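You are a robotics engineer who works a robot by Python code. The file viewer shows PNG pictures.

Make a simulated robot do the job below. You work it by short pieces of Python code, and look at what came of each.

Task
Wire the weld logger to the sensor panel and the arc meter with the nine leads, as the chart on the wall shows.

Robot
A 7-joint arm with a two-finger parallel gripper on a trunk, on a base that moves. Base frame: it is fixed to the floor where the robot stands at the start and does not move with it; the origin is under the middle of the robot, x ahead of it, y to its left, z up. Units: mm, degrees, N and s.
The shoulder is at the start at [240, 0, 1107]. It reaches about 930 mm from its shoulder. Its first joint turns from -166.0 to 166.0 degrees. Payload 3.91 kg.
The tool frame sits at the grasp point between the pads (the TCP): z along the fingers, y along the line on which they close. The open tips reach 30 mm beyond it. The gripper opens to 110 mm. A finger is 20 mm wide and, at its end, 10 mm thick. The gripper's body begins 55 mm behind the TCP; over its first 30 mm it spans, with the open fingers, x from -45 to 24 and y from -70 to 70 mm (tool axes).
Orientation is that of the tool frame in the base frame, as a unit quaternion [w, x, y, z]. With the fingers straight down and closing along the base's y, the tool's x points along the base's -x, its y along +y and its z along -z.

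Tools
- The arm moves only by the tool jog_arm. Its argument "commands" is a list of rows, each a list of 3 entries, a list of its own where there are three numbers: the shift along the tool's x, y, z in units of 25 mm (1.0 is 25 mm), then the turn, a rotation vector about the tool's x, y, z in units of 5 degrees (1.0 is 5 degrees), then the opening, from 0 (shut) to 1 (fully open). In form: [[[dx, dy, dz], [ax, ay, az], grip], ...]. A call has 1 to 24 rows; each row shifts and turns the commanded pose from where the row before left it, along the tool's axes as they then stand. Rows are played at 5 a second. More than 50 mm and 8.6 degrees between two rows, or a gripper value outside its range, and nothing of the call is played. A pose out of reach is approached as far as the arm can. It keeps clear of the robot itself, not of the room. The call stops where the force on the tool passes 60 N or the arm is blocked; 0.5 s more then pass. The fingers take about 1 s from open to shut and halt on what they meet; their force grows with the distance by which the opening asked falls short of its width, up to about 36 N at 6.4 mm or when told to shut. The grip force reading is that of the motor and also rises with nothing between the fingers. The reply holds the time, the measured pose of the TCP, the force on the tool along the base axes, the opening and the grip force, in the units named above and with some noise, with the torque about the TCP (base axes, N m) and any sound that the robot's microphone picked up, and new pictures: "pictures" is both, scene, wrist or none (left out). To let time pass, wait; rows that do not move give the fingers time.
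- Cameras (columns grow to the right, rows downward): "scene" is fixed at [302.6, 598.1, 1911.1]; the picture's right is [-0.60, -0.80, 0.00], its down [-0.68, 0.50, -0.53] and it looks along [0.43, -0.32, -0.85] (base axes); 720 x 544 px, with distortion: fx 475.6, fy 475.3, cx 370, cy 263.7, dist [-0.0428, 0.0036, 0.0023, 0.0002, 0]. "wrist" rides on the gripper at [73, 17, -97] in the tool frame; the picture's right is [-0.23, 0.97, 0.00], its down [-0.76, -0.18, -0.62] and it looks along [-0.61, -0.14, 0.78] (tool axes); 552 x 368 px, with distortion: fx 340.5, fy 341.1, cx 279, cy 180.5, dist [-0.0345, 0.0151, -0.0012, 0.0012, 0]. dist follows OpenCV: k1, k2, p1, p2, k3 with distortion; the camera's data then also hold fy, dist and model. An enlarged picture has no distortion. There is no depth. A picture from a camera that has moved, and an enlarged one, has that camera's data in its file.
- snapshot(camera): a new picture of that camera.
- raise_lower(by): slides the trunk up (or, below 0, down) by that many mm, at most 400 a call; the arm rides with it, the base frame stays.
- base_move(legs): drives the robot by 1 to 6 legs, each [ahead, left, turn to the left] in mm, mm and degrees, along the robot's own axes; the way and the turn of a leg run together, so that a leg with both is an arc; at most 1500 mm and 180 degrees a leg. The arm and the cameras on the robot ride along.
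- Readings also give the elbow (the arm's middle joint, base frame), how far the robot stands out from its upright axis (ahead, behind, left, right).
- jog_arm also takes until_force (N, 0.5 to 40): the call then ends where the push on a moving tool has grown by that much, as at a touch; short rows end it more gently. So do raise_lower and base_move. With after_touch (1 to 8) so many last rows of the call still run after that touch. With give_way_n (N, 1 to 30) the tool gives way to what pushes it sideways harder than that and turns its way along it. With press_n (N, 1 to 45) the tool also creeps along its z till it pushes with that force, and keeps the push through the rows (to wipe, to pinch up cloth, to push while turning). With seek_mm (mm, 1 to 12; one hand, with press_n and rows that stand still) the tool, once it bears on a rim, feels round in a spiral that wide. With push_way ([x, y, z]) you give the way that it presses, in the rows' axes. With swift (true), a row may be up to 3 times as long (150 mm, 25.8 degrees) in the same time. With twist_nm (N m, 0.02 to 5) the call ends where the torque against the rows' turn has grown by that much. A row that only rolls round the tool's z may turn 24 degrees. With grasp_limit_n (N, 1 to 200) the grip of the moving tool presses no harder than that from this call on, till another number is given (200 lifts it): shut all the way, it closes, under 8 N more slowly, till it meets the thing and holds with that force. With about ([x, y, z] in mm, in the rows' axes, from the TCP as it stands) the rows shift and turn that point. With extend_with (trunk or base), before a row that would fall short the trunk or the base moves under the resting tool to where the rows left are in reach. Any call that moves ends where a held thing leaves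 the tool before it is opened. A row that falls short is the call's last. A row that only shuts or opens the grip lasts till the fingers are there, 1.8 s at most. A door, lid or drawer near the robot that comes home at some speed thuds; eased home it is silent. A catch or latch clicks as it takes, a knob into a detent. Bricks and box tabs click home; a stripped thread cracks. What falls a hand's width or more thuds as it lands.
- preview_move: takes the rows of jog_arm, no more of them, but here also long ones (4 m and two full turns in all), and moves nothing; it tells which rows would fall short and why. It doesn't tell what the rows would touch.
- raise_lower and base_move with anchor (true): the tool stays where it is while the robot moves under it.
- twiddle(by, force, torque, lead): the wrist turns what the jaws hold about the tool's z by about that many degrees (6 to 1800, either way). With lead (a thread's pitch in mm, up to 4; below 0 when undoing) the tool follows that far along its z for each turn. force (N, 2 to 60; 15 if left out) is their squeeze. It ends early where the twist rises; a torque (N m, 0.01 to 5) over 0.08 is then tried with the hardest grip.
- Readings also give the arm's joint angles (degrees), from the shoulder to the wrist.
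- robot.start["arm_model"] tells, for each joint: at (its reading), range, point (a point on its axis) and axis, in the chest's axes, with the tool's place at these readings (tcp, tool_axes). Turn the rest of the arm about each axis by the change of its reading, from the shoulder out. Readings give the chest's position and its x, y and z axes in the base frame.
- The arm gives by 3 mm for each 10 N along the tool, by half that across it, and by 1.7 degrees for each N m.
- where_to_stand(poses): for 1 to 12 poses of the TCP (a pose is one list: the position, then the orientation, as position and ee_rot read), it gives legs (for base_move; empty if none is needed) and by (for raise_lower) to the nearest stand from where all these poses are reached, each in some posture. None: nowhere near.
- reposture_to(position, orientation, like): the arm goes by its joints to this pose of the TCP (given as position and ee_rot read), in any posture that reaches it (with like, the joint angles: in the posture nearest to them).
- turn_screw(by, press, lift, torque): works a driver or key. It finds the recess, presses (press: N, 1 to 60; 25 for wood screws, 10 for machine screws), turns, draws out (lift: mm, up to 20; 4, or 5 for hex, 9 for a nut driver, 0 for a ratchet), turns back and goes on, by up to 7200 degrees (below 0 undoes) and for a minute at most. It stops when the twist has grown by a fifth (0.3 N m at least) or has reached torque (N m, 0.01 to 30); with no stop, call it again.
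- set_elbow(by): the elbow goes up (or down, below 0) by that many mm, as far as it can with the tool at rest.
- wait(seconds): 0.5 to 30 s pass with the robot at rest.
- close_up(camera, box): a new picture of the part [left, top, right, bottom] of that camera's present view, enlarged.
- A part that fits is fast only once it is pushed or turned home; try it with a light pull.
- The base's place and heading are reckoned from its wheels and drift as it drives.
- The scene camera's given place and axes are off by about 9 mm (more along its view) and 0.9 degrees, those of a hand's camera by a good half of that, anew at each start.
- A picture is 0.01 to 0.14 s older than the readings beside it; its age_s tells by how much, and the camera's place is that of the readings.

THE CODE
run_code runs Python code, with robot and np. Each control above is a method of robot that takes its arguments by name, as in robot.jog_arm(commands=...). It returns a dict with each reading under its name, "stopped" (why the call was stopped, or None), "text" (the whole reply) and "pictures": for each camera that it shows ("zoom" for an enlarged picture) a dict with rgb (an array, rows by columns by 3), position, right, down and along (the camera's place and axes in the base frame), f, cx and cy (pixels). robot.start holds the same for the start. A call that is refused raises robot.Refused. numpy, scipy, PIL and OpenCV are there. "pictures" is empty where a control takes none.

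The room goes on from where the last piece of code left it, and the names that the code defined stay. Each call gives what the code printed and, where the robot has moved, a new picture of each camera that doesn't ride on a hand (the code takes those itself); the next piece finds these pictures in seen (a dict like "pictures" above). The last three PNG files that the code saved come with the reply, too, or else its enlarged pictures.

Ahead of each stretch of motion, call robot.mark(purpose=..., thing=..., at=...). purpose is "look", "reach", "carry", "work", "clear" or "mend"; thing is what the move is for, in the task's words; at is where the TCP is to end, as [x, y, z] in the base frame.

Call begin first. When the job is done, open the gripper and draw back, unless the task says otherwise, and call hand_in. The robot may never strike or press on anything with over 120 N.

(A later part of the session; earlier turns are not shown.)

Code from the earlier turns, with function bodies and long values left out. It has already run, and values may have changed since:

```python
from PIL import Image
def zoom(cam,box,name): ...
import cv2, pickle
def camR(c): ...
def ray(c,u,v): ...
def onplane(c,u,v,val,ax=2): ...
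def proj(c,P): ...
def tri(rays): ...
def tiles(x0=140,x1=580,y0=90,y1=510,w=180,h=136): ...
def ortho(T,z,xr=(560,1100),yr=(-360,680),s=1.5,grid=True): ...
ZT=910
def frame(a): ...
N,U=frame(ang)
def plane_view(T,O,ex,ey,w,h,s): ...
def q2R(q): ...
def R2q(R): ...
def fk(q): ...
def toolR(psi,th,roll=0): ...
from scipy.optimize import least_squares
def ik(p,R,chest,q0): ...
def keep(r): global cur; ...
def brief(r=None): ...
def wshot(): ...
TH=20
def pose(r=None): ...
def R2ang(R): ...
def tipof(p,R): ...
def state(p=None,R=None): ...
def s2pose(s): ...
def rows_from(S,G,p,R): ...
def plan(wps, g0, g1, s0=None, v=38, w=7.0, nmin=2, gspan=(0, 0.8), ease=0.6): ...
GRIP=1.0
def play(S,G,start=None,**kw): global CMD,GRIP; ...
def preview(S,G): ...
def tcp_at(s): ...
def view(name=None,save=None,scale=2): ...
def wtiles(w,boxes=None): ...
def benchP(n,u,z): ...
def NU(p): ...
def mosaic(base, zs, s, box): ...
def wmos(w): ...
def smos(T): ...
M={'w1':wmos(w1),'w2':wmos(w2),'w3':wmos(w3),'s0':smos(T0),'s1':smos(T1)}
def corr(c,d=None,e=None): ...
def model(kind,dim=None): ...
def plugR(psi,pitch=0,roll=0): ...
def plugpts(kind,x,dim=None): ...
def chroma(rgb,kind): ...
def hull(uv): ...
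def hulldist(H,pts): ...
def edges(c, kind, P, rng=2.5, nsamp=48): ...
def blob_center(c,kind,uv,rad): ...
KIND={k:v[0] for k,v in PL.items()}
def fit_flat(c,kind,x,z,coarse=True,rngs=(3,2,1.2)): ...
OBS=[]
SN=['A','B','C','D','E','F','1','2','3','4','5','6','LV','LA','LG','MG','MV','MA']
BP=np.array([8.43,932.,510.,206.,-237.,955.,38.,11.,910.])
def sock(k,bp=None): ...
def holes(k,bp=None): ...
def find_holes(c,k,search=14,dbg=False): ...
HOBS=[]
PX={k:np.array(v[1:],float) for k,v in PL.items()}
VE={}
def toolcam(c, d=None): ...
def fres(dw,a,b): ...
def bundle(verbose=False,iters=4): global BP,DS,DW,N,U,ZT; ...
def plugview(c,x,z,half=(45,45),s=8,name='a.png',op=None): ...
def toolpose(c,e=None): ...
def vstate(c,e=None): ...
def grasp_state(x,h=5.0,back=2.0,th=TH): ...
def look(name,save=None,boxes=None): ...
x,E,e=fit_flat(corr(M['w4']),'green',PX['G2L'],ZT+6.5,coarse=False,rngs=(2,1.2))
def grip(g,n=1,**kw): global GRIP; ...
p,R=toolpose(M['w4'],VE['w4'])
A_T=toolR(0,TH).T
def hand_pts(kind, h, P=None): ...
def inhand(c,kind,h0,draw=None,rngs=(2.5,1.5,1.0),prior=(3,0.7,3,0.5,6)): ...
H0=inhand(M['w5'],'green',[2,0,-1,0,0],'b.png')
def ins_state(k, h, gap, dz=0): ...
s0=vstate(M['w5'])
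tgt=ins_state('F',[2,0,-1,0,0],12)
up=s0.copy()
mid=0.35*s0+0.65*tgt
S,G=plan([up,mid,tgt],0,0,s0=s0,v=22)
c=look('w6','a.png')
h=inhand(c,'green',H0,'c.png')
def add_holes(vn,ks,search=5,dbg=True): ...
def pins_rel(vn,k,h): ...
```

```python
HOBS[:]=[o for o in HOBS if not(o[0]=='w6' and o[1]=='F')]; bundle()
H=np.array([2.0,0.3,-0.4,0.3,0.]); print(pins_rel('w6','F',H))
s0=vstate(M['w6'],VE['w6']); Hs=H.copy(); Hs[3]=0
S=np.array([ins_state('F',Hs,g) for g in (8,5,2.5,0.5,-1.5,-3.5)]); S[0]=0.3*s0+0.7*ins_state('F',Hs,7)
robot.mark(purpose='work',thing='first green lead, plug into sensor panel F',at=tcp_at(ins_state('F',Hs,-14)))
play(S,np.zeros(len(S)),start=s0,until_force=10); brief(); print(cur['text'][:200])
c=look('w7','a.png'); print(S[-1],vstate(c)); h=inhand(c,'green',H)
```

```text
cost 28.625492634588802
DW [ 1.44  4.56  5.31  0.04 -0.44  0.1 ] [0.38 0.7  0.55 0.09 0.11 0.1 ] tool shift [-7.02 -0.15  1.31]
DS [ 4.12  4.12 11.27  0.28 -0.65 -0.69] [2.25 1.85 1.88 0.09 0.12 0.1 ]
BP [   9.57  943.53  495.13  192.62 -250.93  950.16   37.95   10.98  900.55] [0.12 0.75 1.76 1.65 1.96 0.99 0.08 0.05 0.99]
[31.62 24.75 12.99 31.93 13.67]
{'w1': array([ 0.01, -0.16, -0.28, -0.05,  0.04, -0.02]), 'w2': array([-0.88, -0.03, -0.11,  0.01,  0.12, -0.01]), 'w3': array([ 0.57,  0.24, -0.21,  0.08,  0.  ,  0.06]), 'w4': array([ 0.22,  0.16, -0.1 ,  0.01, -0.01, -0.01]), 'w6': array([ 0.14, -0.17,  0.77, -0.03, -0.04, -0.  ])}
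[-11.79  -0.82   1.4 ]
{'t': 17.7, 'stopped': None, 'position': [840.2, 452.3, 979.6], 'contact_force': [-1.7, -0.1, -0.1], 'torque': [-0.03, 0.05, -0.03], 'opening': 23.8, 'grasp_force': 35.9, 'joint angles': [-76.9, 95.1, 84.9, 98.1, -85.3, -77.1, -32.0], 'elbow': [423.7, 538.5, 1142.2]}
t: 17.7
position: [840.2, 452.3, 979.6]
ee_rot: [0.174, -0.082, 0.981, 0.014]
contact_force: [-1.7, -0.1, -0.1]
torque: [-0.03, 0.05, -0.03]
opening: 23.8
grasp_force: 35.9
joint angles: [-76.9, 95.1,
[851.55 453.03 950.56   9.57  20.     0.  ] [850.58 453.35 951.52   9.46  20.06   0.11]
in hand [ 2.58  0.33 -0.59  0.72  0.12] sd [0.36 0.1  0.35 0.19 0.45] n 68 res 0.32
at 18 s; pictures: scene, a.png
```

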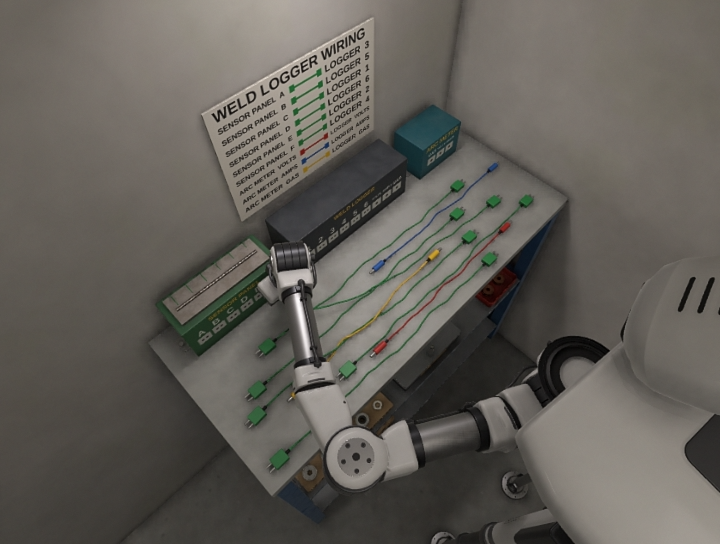

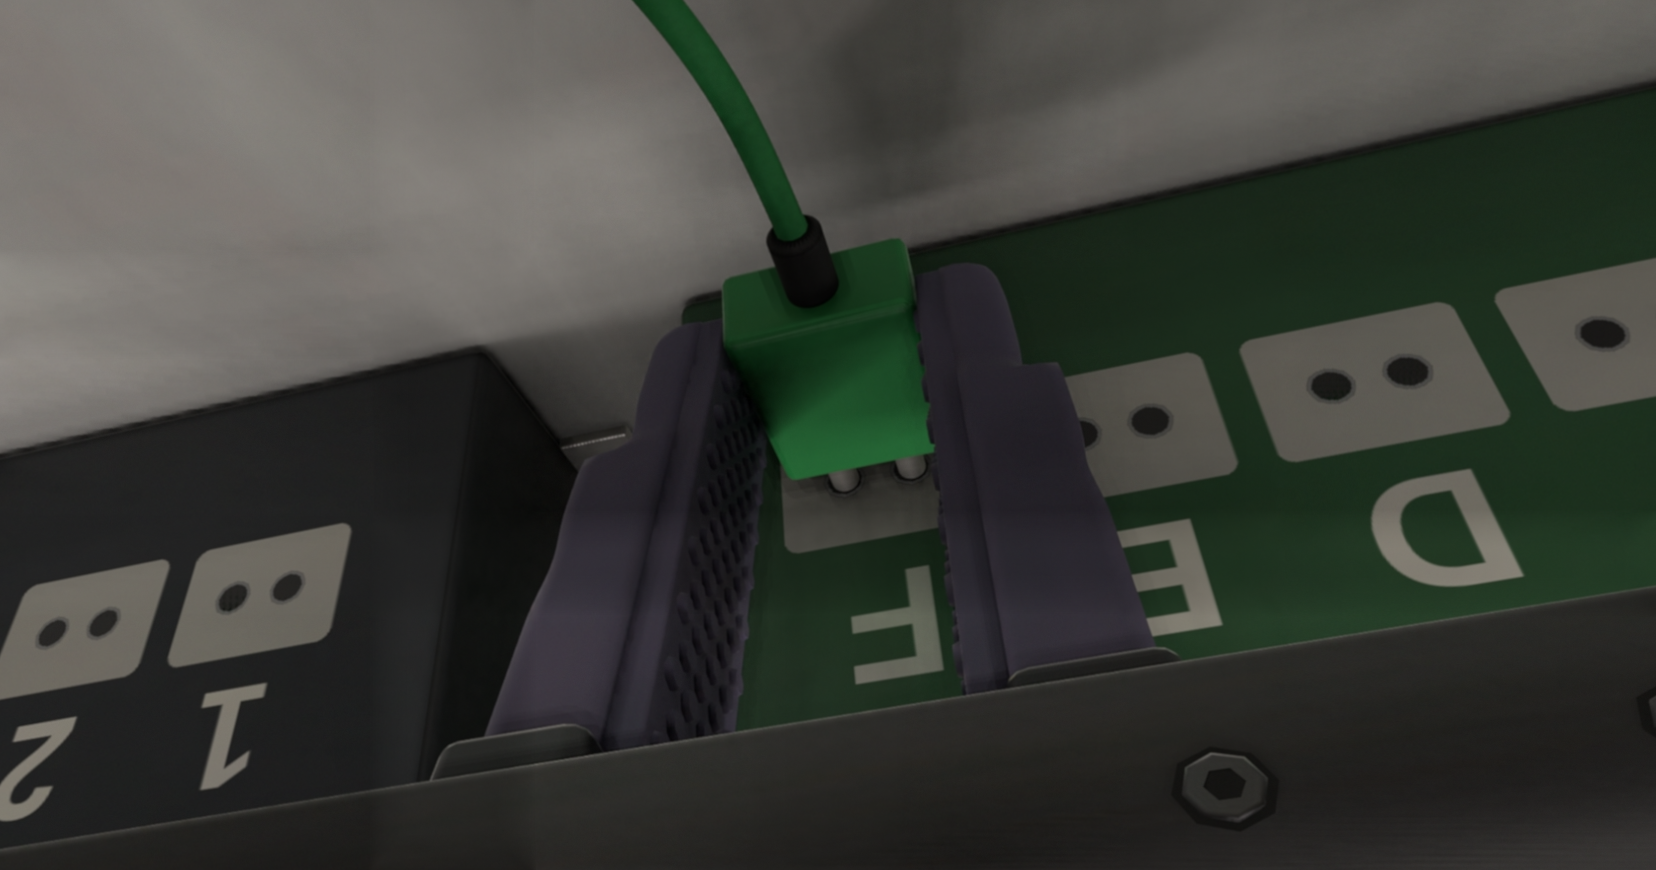

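```python
add_holes('w7',['D','1','2'],dbg=False); bundle(); print(pins_rel('w7','F',H))
def along(ds,g=0,**kw):
    s=state(); S=np.array([np.r_[s[:3]+N*d,s[3:]] for d in ds]); return play(S,np.full(len(S),g),start=s,**kw)
along([2.5,5,7,9,10.5,12,13,14,15],until_force=25); print(cur['text'])
c=look('w8','a.png'); h=inhand(c,'green',H)
add_holes('w8',['D','1','2'],dbg=False); bundle(); print(pins_rel('w8','F',h))
```

```text
cost 29.462268843440583
DW [ 1.44  4.6   5.34  0.01 -0.43  0.05] [0.36 0.69 0.54 0.09 0.1  0.09] tool shift [-7.07 -0.16  1.31]
DS [ 4.56  3.79 11.07  0.27 -0.68 -0.73] [2.31 2.28 1.71 0.11 0.12 0.09]
BP [   9.62  943.77  494.65  192.14 -251.32  950.44   37.94   10.98  900.72] [0.11 0.66 1.64 1.57 1.9  0.94 0.07 0.04 0.96]
[31.62 24.75 12.98 31.93 13.67]
{'w1': array([ 0.07, -0.15, -0.25, -0.03,  0.03, -0.03]), 'w2': array([-0.91, -0.04, -0.08,  0.03,  0.13, -0.01]), 'w3': array([ 0.55,  0.23, -0.12,  0.07,  0.  ,  0.06]), 'w4': array([ 0.23,  0.21, -0.04,  0.01, -0.01, -0.01]), 'w6': array([ 0.03, -0.  ,  0.93,  0.01, -0.03, -0.  ]), 'w7': array([ 0.08, -0.21, -0.38, -0.08, -0.  ,  0.  ])}
[2.63 0.07 0.33]
t: 19.8
position: [850.9, 453.2, 979.8]
ee_rot: [0.167, -0.081, 0.983, 0.014]
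contact_force: [-15.3, -3.6, 1.1]
torque: [-0.03, 0.32, -0.09]
opening: 23.8
grasp_force: 36.0
joint angles: [-74.7, 94.9, 85.0, 94.8, -85.6, -77.9, -30.6]
elbow: [441.7, 537.9, 1138.4]
joints allow a turn about the tool's z of: [200.0, -140.0]
trunk travel left (down, up): [-622.0, 60.0]
robot x, y, heading: [72.7, 197.2, -0.1]
stands out: [807.0, 340.0, 399.0, 340.0]
chest position: [208.3, 198.5, 1106.4]
chest axes: [[1.0, 0.0, 0.0014], [0.0, 1.0, 0.0003], [-0.0014, -0.0003, 1.0]]
heard: snap
in hand [ 2.88  0.29 -0.7   0.8   0.23] sd [0.34 0.1  0.32 0.22 0.42] n 68 res 0.26
cost 29.921904651979744
DW [ 1.44  4.61  5.33 -0.01 -0.42  0.04] [0.35 0.69 0.53 0.09 0.09 0.08] tool shift [-7.07 -0.17  1.3 ]
DS [ 4.79  3.85 11.13  0.28 -0.69 -0.73] [2.29 2.26 1.63 0.11 0.12 0.09]
BP [   9.62  943.78  494.49  192.04 -251.34  950.61   37.93   10.97  900.84] [0.1  0.61 1.58 1.52 1.84 0.92 0.07 0.04 0.94]
[31.62 24.75 12.97 31.93 13.67]
{'w1': array([ 0.08, -0.14, -0.24, -0.02,  0.03, -0.03]), 'w2': array([-0.92, -0.04, -0.04,  0.03,  0.12, -0.01]), 'w3': array([ 0.55,  0.22, -0.04,  0.06, -0.  ,  0.06]), 'w4': array([ 0.25,  0.23,  0.01,  0.01, -0.01, -0.01]), 'w6': array([-0.  , -0.01,  1.05,  0.02, -0.04, -0.01]), 'w7': array([ 0.05, -0.21, -0.26, -0.08, -0.01, -0.  ]), 'w8': array([ 0.04, -0.01, -0.41, -0.01,  0.01,  0.01])}
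[14.32  0.32  0.02]
at 20 s; pictures: scene, a.png
```

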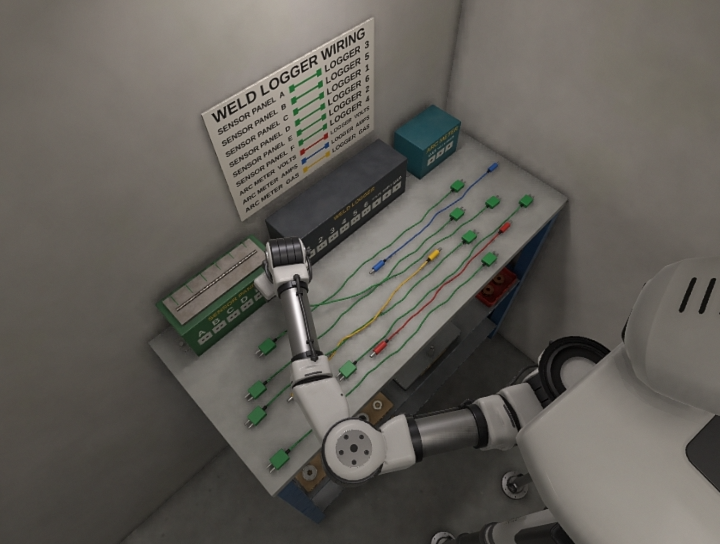

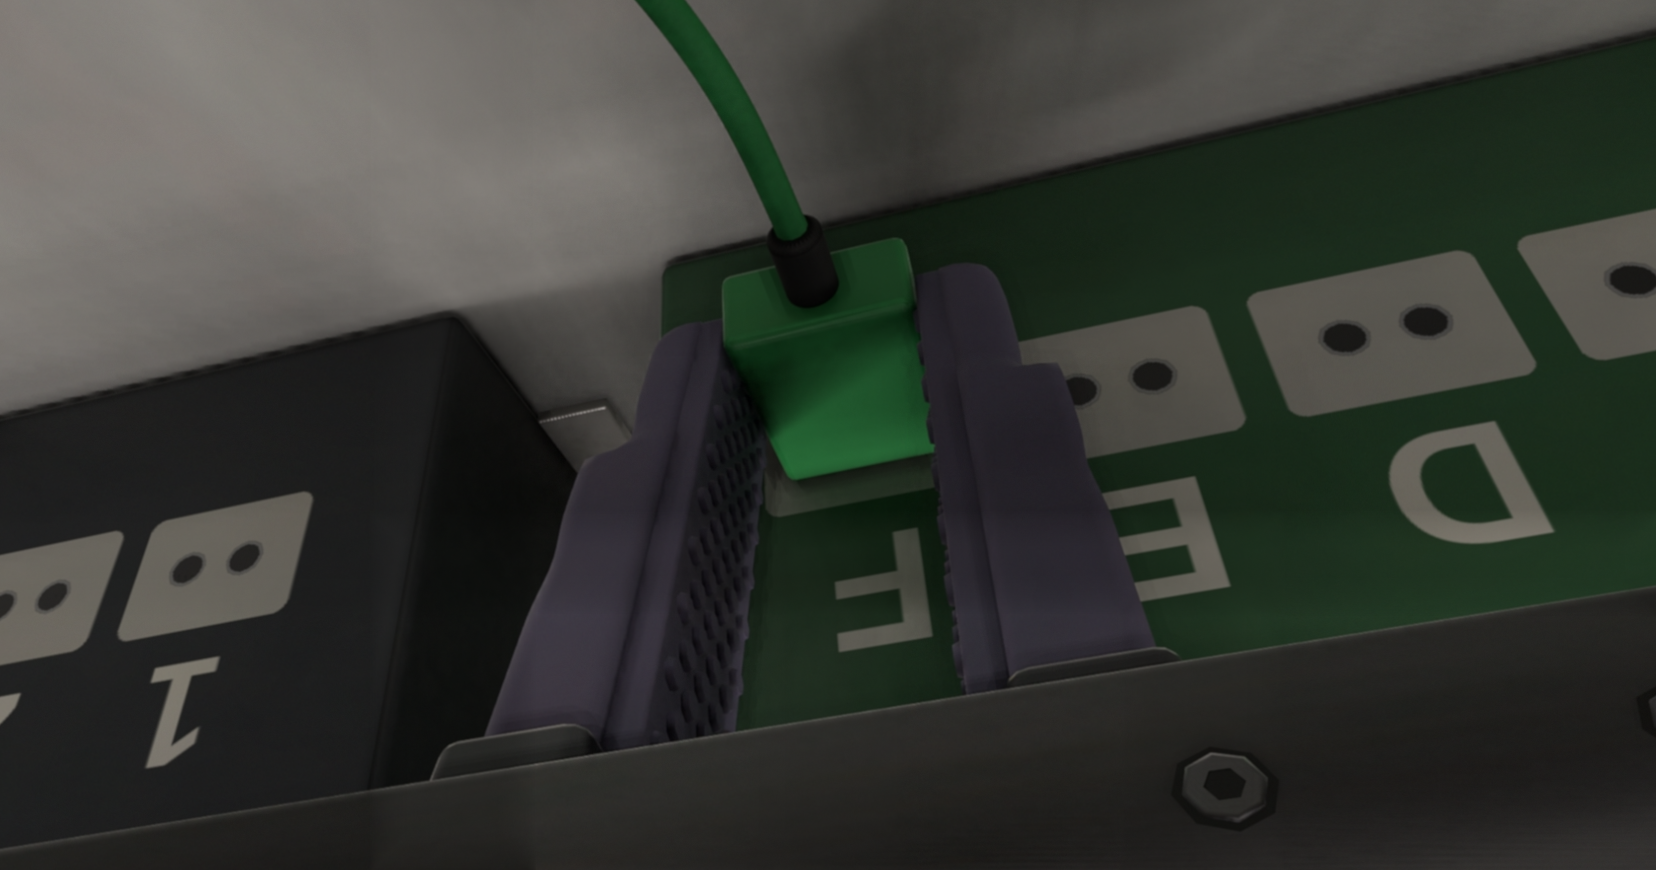

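```python
def F(): return NU(cur['contact_force'])
along([-1.5,-1.5,-1.5]); print(F(),NU(cur['position']))
if F()[0]<-3:
    d=F()[0]/3.9-1.0; along([d,d,d]); print(d,F(),NU(cur['position']))
print(cur['text'][-120:])
c=look('w9','a.png'); h=inhand(c,'green',H)
add_holes('w9',['D','1','2'],dbg=False); bundle(); print(pins_rel('w9','F',h))
```

```text
[-12.16   0.64   2.  ] [914.59 304.6  979.8 ]
-4.118915386531933 [-1.1   0.09  0.6 ] [914.18 304.57 979.3 ]
st position: [210.4, 199.7, 1106.8]
chest axes: [[1.0, -0.0002, 0.0002], [0.0002, 1.0, 0.0001], [-0.0002, -0.0001, 1.0]]
in hand [ 2.9   0.29 -0.67  0.75  0.28] sd [0.36 0.1  0.34 0.22 0.45] n 67 res 0.38
cost 30.96110794400033
DW [ 1.4   4.59  5.29 -0.01 -0.44  0.05] [0.35 0.69 0.52 0.09 0.09 0.07] tool shift [-7.03 -0.2   1.28]
DS [ 4.85  3.98 10.75  0.29 -0.7  -0.72] [2.27 2.29 1.59 0.11 0.12 0.09]
BP [   9.62  943.92  494.64  192.04 -251.54  950.59   37.95   10.98  900.79] [0.1  0.58 1.55 1.49 1.81 0.9  0.06 0.04 0.93]
[31.63 24.76 12.98 31.94 13.67]
{'w1': array([ 0.08, -0.13, -0.22, -0.02,  0.02, -0.02]), 'w2': array([-0.92, -0.03,  0.01,  0.02,  0.12,  0.  ]), 'w3': array([ 0.56,  0.22, -0.02,  0.06, -0.01,  0.08]), 'w4': array([ 0.27,  0.24,  0.  ,  0.01, -0.01, -0.01]), 'w6': array([ 0.13,  0.09,  1.06,  0.02, -0.04,  0.01]), 'w7': array([ 0.19, -0.13, -0.25, -0.08, -0.01,  0.01]), 'w8': array([ 0.18,  0.08, -0.4 , -0.01,  0.  ,  0.03]), 'w9': array([-0.44, -0.31, -0.13,  0.02,  0.02, -0.07])}
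[14.35  0.39  0.24]
at 21 s; pictures: scene, a.png
```

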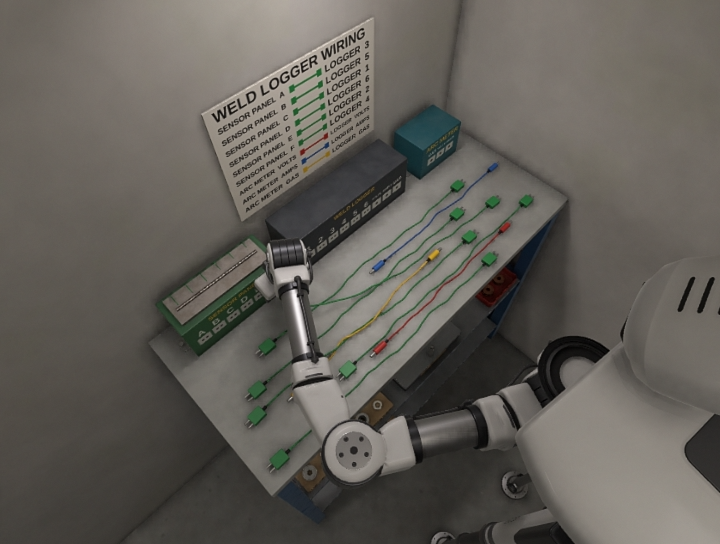

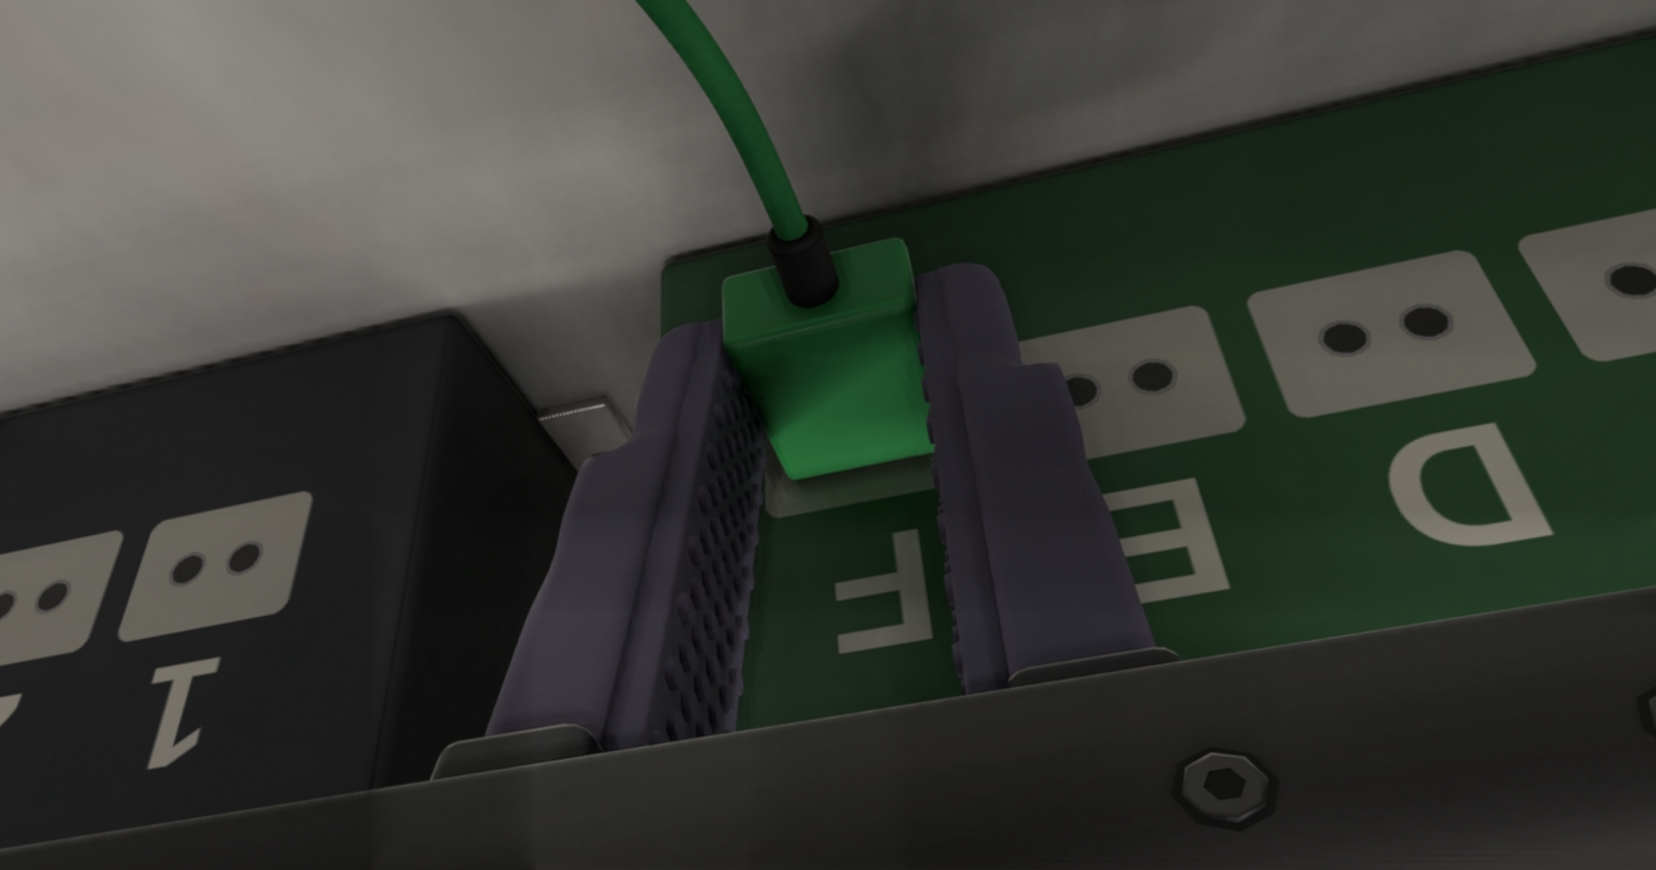

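```python
along([-2,-2,-2]); print(F(),NU(cur['position']),cur['text'][-60:])
c=look('w10'); h=inhand(c,'green',H)
def locate(vn,ks,search=5,dbg=False):
    # this picture's own pose error, from the socket holes
    add_holes(vn,ks,search,dbg); hs=[o for o in HOBS if o[0]==vn]
    P=np.array([holes(k)[j] for _,k,j,p in hs]); uv=np.array([o[3] for o in hs])
    s=least_squares(lambda e:np.r_[(proj(corr(M[vn],None,e),P)-uv).ravel()/0.3,e[:3]/1.5,e[3:]/0.2],np.zeros(6),loss='soft_l1')
    VE[vn]=s.x; r=np.linalg.norm(s.fun[:-6].reshape(-1,2)*0.3,axis=1)
    bad=[id(o) for o,x in zip(hs,r) if x>1.0]; HOBS[:]=[o for o in HOBS if id(o) not in bad]
    print('located',s.x,[(o[1],o[2],round(float(x),1)) for o,x in zip(hs,r)]); return vstate(M[vn],s.x)
locate('w10',['D','1','2']); print(pins_rel('w10','F',h))
T2=tiles(); M['s2']=smos(T2)
def topview(c,name='a.png',z=None,nr=(580,980),ur=(-470,640),s=1.4):
    v=plane_view([corr(c)],benchP(nr[1],ur[1],ZT+4 if z is None else z),-U,-N,ur[1]-ur[0],nr[1]-nr[0],s).copy()
    for n in range(int(np.ceil(nr[0]/50)*50),nr[1],50):
        r=int((nr[1]-n)*s); cv2.line(v,(0,r),(10,r),(255,255,0),1); cv2.putText(v,str(n),(12,r+4),0,0.4,(255,255,0),1)
    for u in range(int(np.ceil(ur[0]/50)*50),ur[1],50):
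        q=int((ur[1]-u)*s); cv2.line(v,(q,0),(q,10),(255,255,0),1); cv2.putText(v,str(u),(q-12,22),0,0.4,(255,255,0),1)
    Image.fromarray(v).save(name); return v
topview(M['s2']);
```

```text
[5.95 1.02 1.4 ] [915.28 304.64 980.  ] , 0.0, -0.0004], [0.0, 1.0, -0.0001], [0.0004, 0.0001, 1.0]]
in hand [ 2.86  0.22 -0.69  0.74  0.29] sd [0.34 0.1  0.33 0.22 0.44] n 69 res 0.32
located [-0.26  0.75 -0.58  0.11  0.02 -0.03] [('D', 0, 0.0), ('D', 1, 0.0), ('1', 0, 0.0), ('1', 1, 0.0)]
[14.17  0.26  0.29]
at 22 s; pictures: scene, a.png
```

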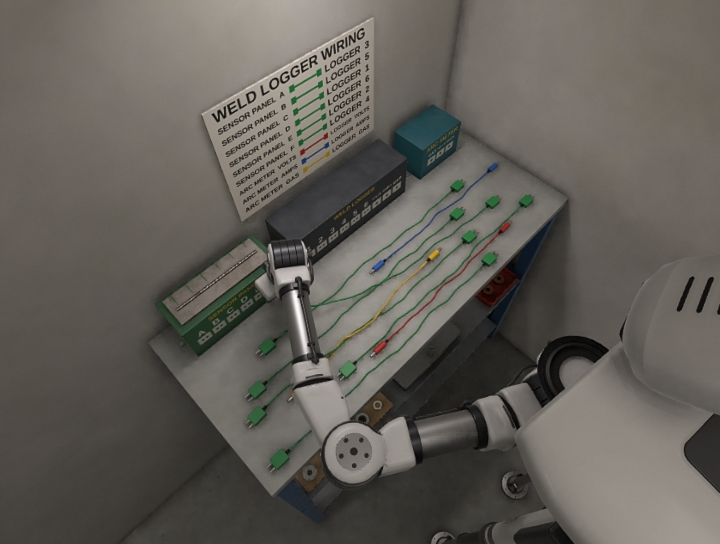

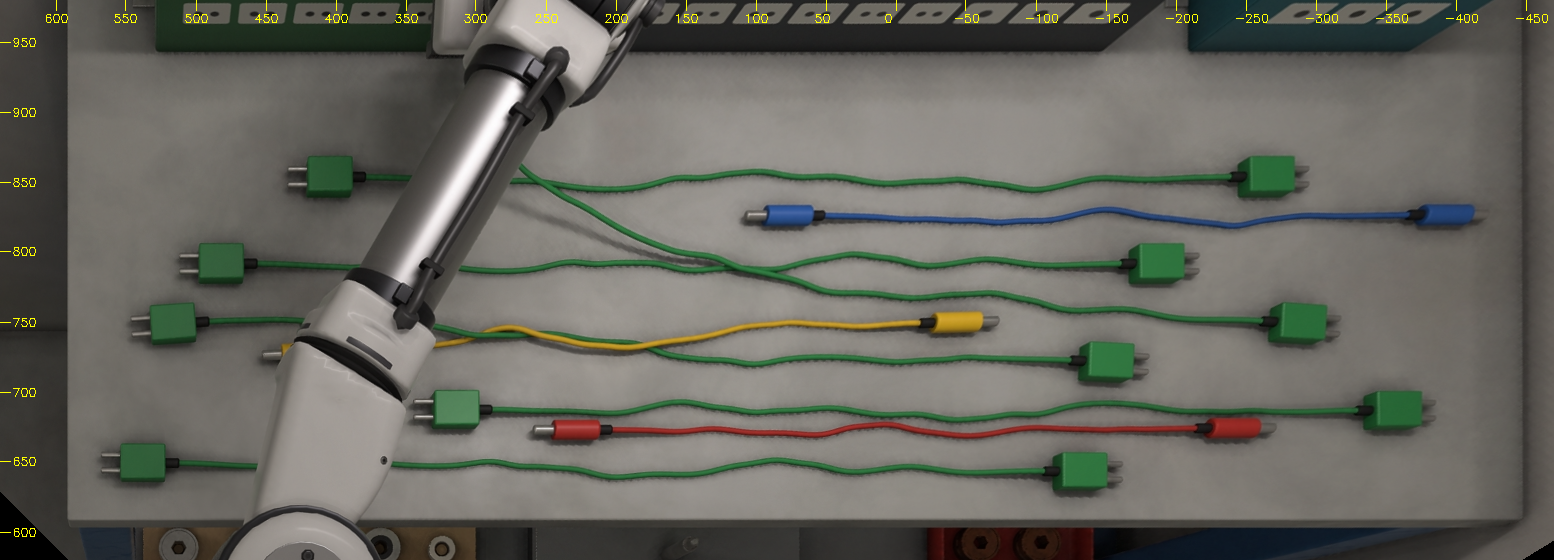

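```python
def bs(n,u,z,dpsi,th=TH): return np.r_[benchP(n,u,z),BP[0]+dpsi,th,0]
def sNU(s): return np.r_[NU(s[:3]),s[3]-BP[0],s[4:]]
def scene_plug(c,k,n,u,dpsi,name=None,op=33):
    p=benchP(n,u,0); x,E,e=fit_flat(corr(c),KIND[k],[p[0],p[1],BP[0]+dpsi],ZT+6.6); PXN[k]=x
    print(k,'n,u',NU([x[0],x[1],0])[:2],'heading',round(x[2]-BP[0],1),len(E),round(e,2))
    if name: plugview(corr(c),x,ZT+2,op=op,name=name)
    return x
PXN={}
x=scene_plug(M['s2'],'G1L',852,405,90)
def pre_state(x,up=38,back=10):
    a=grasp_state(x,h=5+up,back=2+back); return a
def release(op=33):
    return grip(op/110)
def leave(wps,op=33,thing='',op0=None,v=38,rise=24):
    # open, rise clear of the plug and go on along the waypoints
    s0=state(); robot.mark(purpose='clear',thing='plug just seated',at=tcp_at(s0+[0,0,rise,0,0,0]))
    release(op0 or op); s0=state(); up=s0.copy(); up[2]+=rise; up[:3]-=N*3
    robot.mark(purpose='reach',thing=thing,at=tcp_at(wps[-1]))
    S,G=plan([up]+list(wps),GRIP,op/110,s0=s0,v=v,gspan=(0.3,0.7))
    k=np.argmax(S[:,2]>s0[2]+rise*0.6)
    S=np.vstack([s0+(up-s0)*0.35,up,S[k+1:] if S[k,2]<up[2]+6 and np.linalg.norm(S[k,:2]-up[:2])<6 else S[k:]]); G=np.r_[G[0],G[0],G[-(len(S)-2):]]
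    print(np.array([sNU(s)[:4] for s in S]).round(0).tolist()); return play(S,G,start=s0)
leave([bs(872,365,982,55),pre_state(x)],thing='second green lead, plug for sensor panel A',v=26); brief()
c=look('w11','a.png')
def wrist_plug(c,k,x0,name=None,op=33,coarse=False):
    cc=corr(c); x,E,e=fit_flat(cc,KIND[k],x0,ZT+6.6,coarse=coarse)
    s=least_squares(lambda y:hulldist(hull(proj(cc,plugpts(KIND[k],y))),E),np.r_[x[:2],ZT+6.6,x[2],0,0][:5 if KIND[k]!='green' else 6],loss='soft_l1',f_scale=0.7,x_scale=1.0)
    print(k,'flat',NU([x[0],x[1],0])[:2],round(x[2]-BP[0],1),len(E),round(e,2),'| free',NU(s.x[:3])-[0,0,ZT],s.x[3]-BP[0],s.x[4:])
    if name: plugview(cc,x,ZT+2,op=op,name=name)
    return x,s.x
x,xf=wrist_plug(c,'G1L',x)
```

```text
G1L n,u [852.78 405.21] heading 89.9 48 0.11
[[925.0, 305.0, 960.0, 0.0], [923.0, 305.0, 976.0, 0.0], [916.0, 309.0, 978.0, 3.0], [908.0, 317.0, 980.0, 10.0], [901.0, 325.0, 981.0, 17.0], [895.0, 333.0, 981.0, 24.0], [890.0, 341.0, 982.0, 31.0], [884.0, 348.0, 982.0, 38.0], [879.0, 355.0, 982.0, 45.0], [874.0, 362.0, 982.0, 52.0], [869.0, 369.0, 981.0, 59.0], [865.0, 375.0, 977.0, 66.0], [861.0, 381.0, 969.0, 73.0], [857.0, 386.0, 959.0, 80.0], [854.0, 391.0, 948.0, 87.0], [853.0, 393.0, 944.0, 90.0]]
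{'t': 26.9, 'stopped': None, 'position': [774.9, 519.7, 970.7], 'contact_force': [-1.4, 0.1, 0.0], 'torque': [0.01, 0.0, 0.03], 'opening': 32.6, 'grasp_force': 0.1, 'joint angles': [-75.1, 100.5, 91.3, 93.9, -82.8, -97.7, -116.7], 'elbow': [436.2, 529.3, 1169.9]}
G1L flat [854.08 404.84] 90.0 44 0.08 | free [854.24 405.69   5.6 ] 90.1116146620382 [ 0.52 -0.38]
at 27 s; pictures: scene, a.png
```

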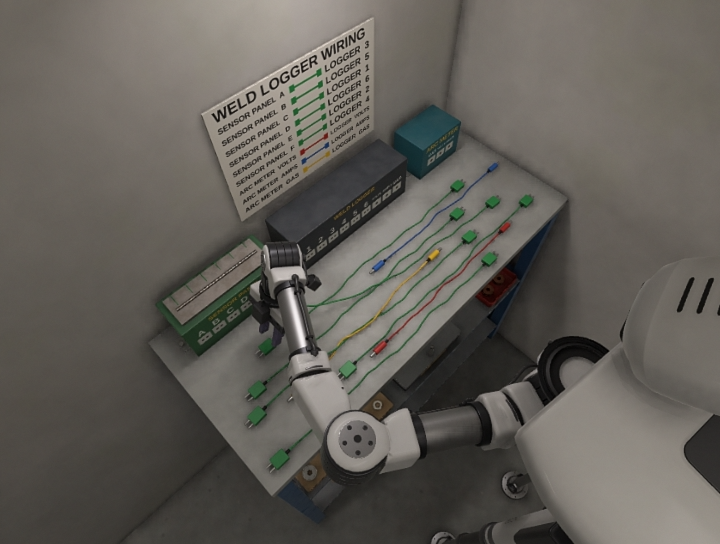

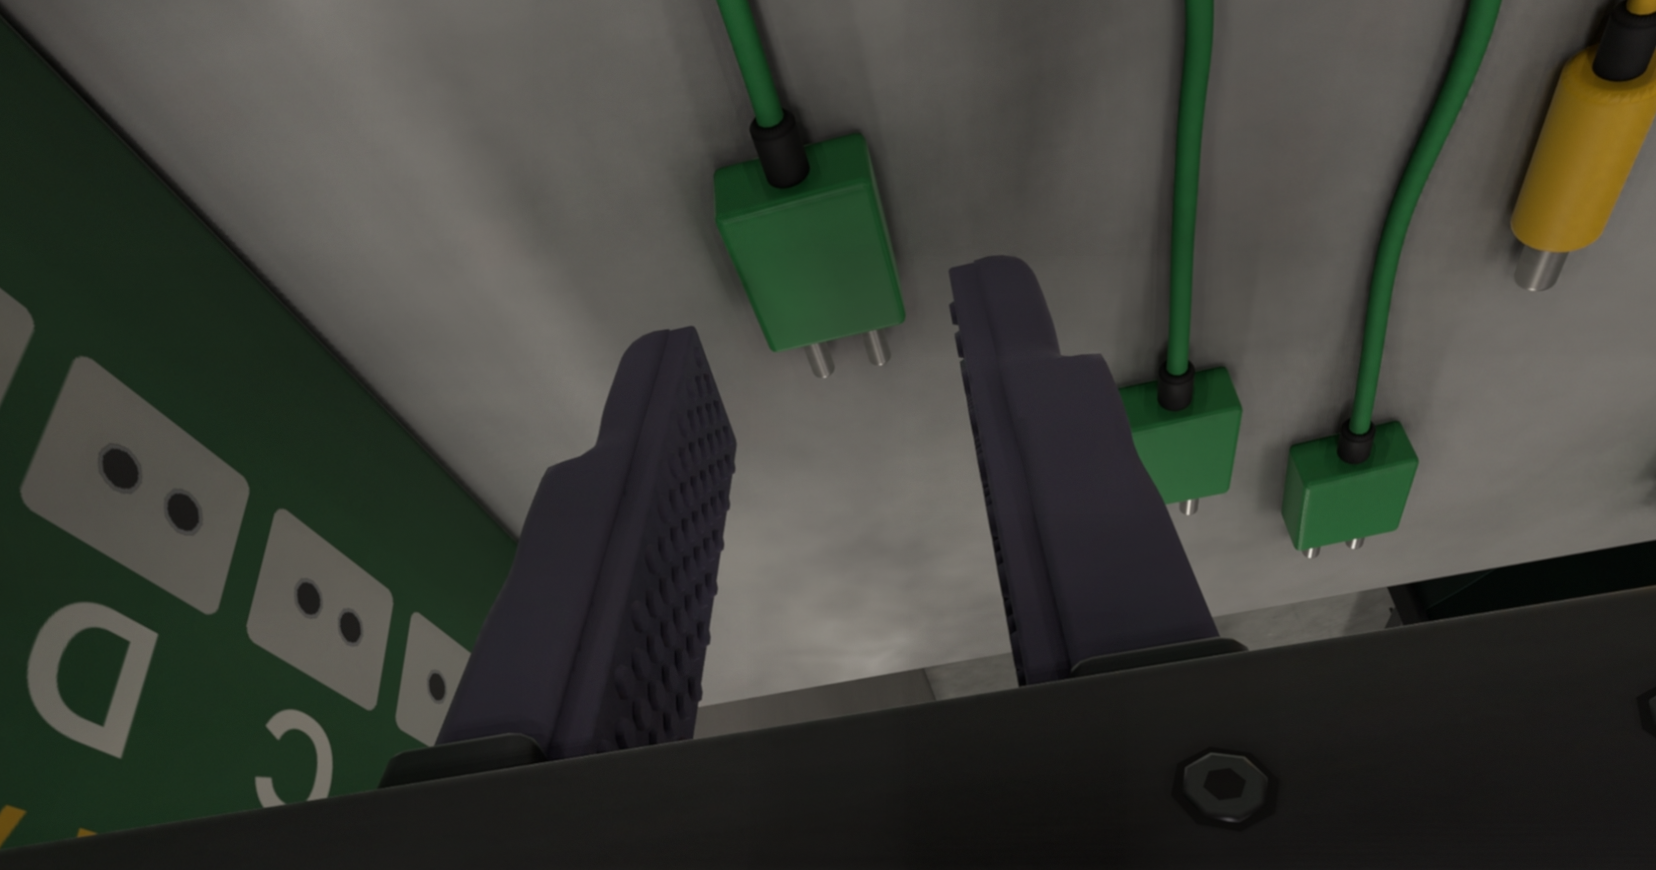

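```python
NV=[12]
def nlook(save=None):
    NV[0]+=1; return look('w%d'%NV[0],save)
def pick(c,x,thing,h=6.0,back=2.0,op=33,dz=0,th=TH):
    s0=vstate(c); g=grasp_state(x,h=h+dz,back=back,th=th); a=g.copy(); a[2]+=min(16,(s0[2]-g[2])*0.5)
    robot.mark(purpose='reach',thing=thing,at=tcp_at(g))
    S,G=plan([a,g],GRIP,op/110,s0=s0,v=12,gspan=(0,0.3)); play(S,G,start=s0)
    f=F(); print('down',f,cur['stopped'])
    if np.linalg.norm(f)>6 or cur['stopped']: print('NOT CLOSING'); return False
    grip(0); print('opening',cur['opening'],F()); return True
def carry(k,kind,h,wps,thing,gap=12,v=26,rise=26):
    s0=state(); tgt=ins_state(k,h,gap,dz=-0.3); up=s0.copy(); up[2]+=rise
    robot.mark(purpose='carry',thing=thing,at=tcp_at(tgt))
    S,G=plan([up]+list(wps)+[tgt],0,0,s0=s0,v=v); print(np.array([sNU(s)[:4] for s in S]).round(0).tolist()); 
    play(S,G,start=s0); brief()
def near(k):
    i=SN.index(k); return [SN[j] for j in range(max(0,i-4),min(18,i+4)) if j!=i and SN[j] not in DONE and abs(NU(sock(SN[j]))[1]-NU(sock(k))[1])<175]
DONE={'F':'G2'}
ok=pick(c,x,'second green lead, plug for sensor panel A')
if ok:
    c=nlook(); H=inhand(c,'green',[2,0,0.5,0,0])
    carry('A','green',[H[0],0.3,H[2],0,0],[bs(885,465,968,35)],'second green lead, plug to sensor panel A')
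    c=nlook('a.png'); h=inhand(c,'green',H); s=locate(c['name'],near('A'),dbg=True); print(pins_rel(c['name'],'A',h))
```

```text
down [-0.49  0.08 -0.7 ] None
opening 23.6 [ 1.28 -0.83 -0.6 ]
in hand [ 2.33  0.21 -0.49  0.23 -0.11] sd [0.31 0.09 0.29 0.16 0.38] n 71 res 0.22
[[854.0, 405.0, 918.0, 90.0], [855.0, 406.0, 942.0, 88.0], [859.0, 414.0, 951.0, 82.0], [863.0, 422.0, 957.0, 75.0], [867.0, 429.0, 960.0, 69.0], [871.0, 436.0, 963.0, 62.0], [874.0, 444.0, 965.0, 55.0], [878.0, 451.0, 967.0, 49.0], [881.0, 458.0, 968.0, 42.0], [885.0, 464.0, 968.0, 36.0], [888.0, 470.0, 967.0, 29.0], [891.0, 476.0, 966.0, 22.0], [893.0, 482.0, 963.0, 16.0], [896.0, 487.0, 958.0, 9.0], [899.0, 492.0, 953.0, 3.0], [900.0, 494.0, 951.0, -0.0]]
{'t': 32.6, 'stopped': None, 'position': [795.2, 635.5, 978.1], 'contact_force': [0.0, -0.2, -0.5], 'torque': [-0.01, -0.01, 0.02], 'opening': 23.6, 'grasp_force': 35.4, 'joint angles': [-85.3, 92.8, 83.5, 79.8, -89.9, -77.2, -4.4], 'elbow': [374.9, 553.4, 1126.4]}
in hand [ 2.4   0.21 -0.64  0.56  0.15] sd [0.34 0.09 0.32 0.18 0.42] n 68 res 0.27
B 0.11 2.71 False 0.44 -0.51
B 0.11 3.16 False -6.96 -1.5
C 0.59 3.59 False -2.19 -1.11
C 0.59 2.89 True -0.6 -0.54
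D 0.94 2.89 True -0.52 -0.57
D 0.94 2.89 True -0.49 -0.57
located [ 0.46 -0.78 -0.69  0.05  0.02  0.02] [('C', 1, 0.1), ('D', 0, 0.1), ('D', 1, 0.0)]
[-11.87  -1.92  -1.13]
at 33 s; pictures: scene, a.png
```

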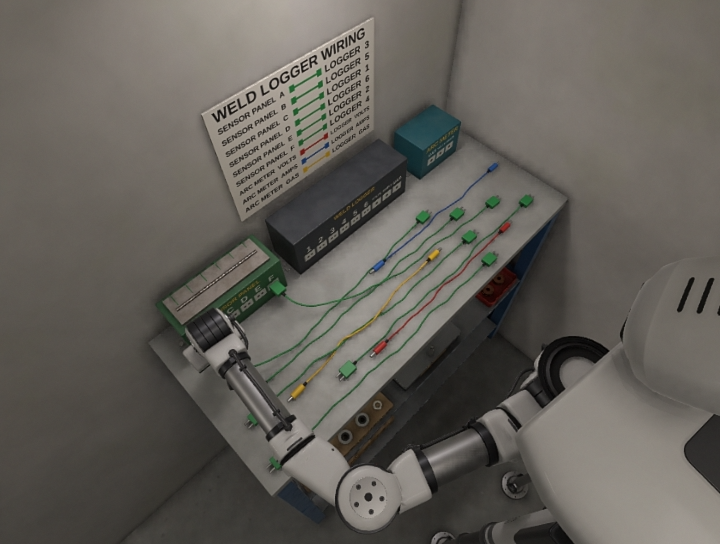

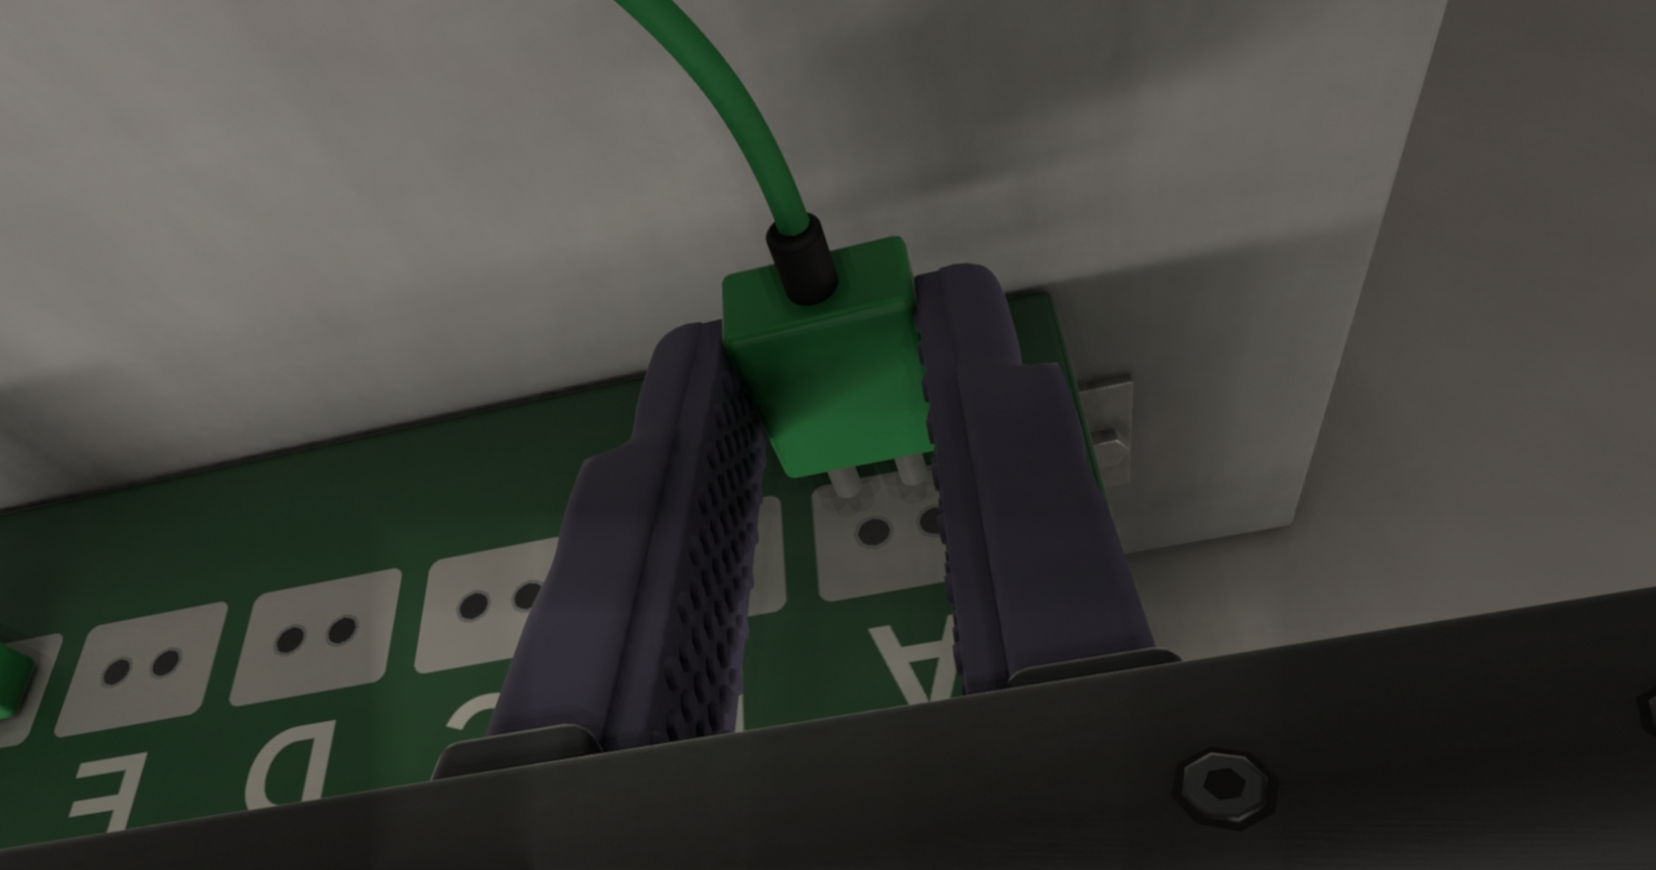

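```python
def find_holes(c,k,search=4,dbg=False):
    n_,u_=frame(BP[0]); s=8; out=[]; rr=2.88 if SN.index(k)<12 else 4.2; w=2*(rr+3+search)
    for P in holes(k):
        O=P+u_*w/2+np.array([0,0,w/2]); im=plane_view([c],O,-u_,[0,0,-1],w,w,s); g=im[...,0].astype(np.float32)
        if (P-c['position'])@c['along']<20: out.append(None); continue
        X,Y=np.meshgrid(np.arange(-rr-2,rr+2,1/s),np.arange(-rr-2,rr+2,1/s)); t=(np.hypot(X,Y)>rr).astype(np.float32)
        m=cv2.matchTemplate(g,t,cv2.TM_CCOEFF_NORMED); _,sc,_,loc=cv2.minMaxLoc(m); cx,cy=loc[0]/s+rr+2,loc[1]/s+rr+2
        X,Y=np.meshgrid(np.arange(g.shape[1])/s,np.arange(g.shape[0])/s)
        for it in range(3):
            d=np.hypot(X-cx,Y-cy); ring=g[(d>rr+1.2)&(d<rr+2.0)]
            if len(ring)==0 or (d<rr).sum()==0: sc=0;break
            bg=np.median(ring); mn=np.percentile(g[d<rr],40)
            wt=np.clip(((bg-g)/max(bg-mn,1)-0.5)/0.25,0,1)*(d<rr+1.2); cx,cy=(wt*X).sum()/max(wt.sum(),1),(wt*Y).sum()/max(wt.sum(),1)
        if sc<0.75: out.append(None); continue
        r=np.sqrt(wt.sum()/np.pi)/s; ok=np.percentile(ring,2)>mn+0.55*(bg-mn) and bg-mn>15 and abs(r-rr+0.2)<0.3
        if dbg: print(k,round(sc,2),round(r,2),ok,round(cx-w/2,2),round(cy-w/2,2))
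        out.append(proj(c,O-u_*cx+np.array([0,0,-cy]))[0] if ok else None)
    return out
def near(k): return [j for j in SN if j not in DONE and abs(NU(sock(j))[1]-NU(sock(k))[1])<200]
VE.pop(c['name']); s=locate(c['name'],near('A'),dbg=True); print(pins_rel(c['name'],'A',h),sNU(s))
def seat(k,kind,s0,h,thing,over=5.0,pull=True):
    hs=np.array(h,float); hs[3]=0; hs[4]=hs[4] if abs(hs[4])>1.2 else 0
    # keep the pin tips where they were measured
    hs[:3]=np.array(h[:3])+plugR(h[3],h[4])@[30,0,0]-plugR(hs[3],hs[4])@[30,0,0]
    gaps=[8.5,5.5,3,0.5,-2,-5,-8,-11,-13.5,-15.5,-17,-14-over]
    S=np.array([ins_state(k,hs,g,dz=-0.3) for g in gaps]); off=s0-ins_state(k,hs,12,dz=-0.3); off[:3]-=N*(off[:3]@N); S[0]+=0.35*off
    robot.mark(purpose='work',thing=thing,at=tcp_at(ins_state(k,hs,-14)))
    n0=NU(cur['position'])[0]; play(S,np.zeros(len(S)),start=s0,until_force=24); f=F(); txt=cur['text']
    print('push',f,'moved',round(NU(cur['position'])[0]-n0,1),cur['stopped'],'|',txt[txt.find('heard'):] if 'heard' in txt else 'no sound')
    if 'snap' not in txt or not pull: return False
    n1=NU(cur['position'])[0]; d=(f[0]-4.5)/2.9
    along([d*0.55,d,d,d]); f=F(); txt=cur['text']; print('pull',f,'moved',round(NU(cur['position'])[0]-n1,1),txt[txt.find('heard'):] if 'heard' in txt else '')
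    return f[0]>2
def after(k,kind,h,save='a.png',top='b.png'):
    c=nlook(save); h2=inhand(c,kind,h); locate(c['name'],[j for j in near(k) if j!=k]); print('pin tips past the face',pins_rel(c['name'],k,h2))
    global SC
    SC=smos(tiles()); topview(SC,top); return c
ok=seat('A','green',s,h,'second green lead, plug into sensor panel A'); print(ok)
c=after('A','green',h)
```

```text
A 0.94 2.72 True -0.59 -0.6
C 0.95 2.73 True -0.6 -0.56
D 0.95 2.72 True -0.51 -0.57
D 0.95 2.73 True -0.49 -0.56
E 0.95 2.73 True -0.36 -0.54
E 0.95 2.72 True -0.32 -0.54
located [-0.09 -0.78 -0.45  0.08  0.02  0.16] [('A', 1, 0.0), ('C', 1, 0.1), ('D', 0, 0.1), ('D', 1, 0.1), ('E', 0, 0.1), ('E', 1, 0.0)]
[-12.42  -1.7   -0.9 ] [899.11 492.31 950.34   0.2   19.85   0.29]
push [-11.07  -2.48   1.2 ] moved 26.0 None | heard: snap
pull [2.7  0.35 0.  ] moved -0.4 
True
in hand [ 2.35  0.23 -0.6   0.52 -0.06] sd [0.34 0.1  0.32 0.2  0.42] n 63 res 0.21
located [ 0.12 -0.79 -0.51  0.08  0.02 -0.01] [('C', 0, 0.1), ('C', 1, 0.1), ('D', 0, 0.0), ('D', 1, 0.1), ('E', 0, 0.1)]
pin tips past the face [14.28  0.21  0.19]
at 36 s; pictures: scene, a.png, b.png
```

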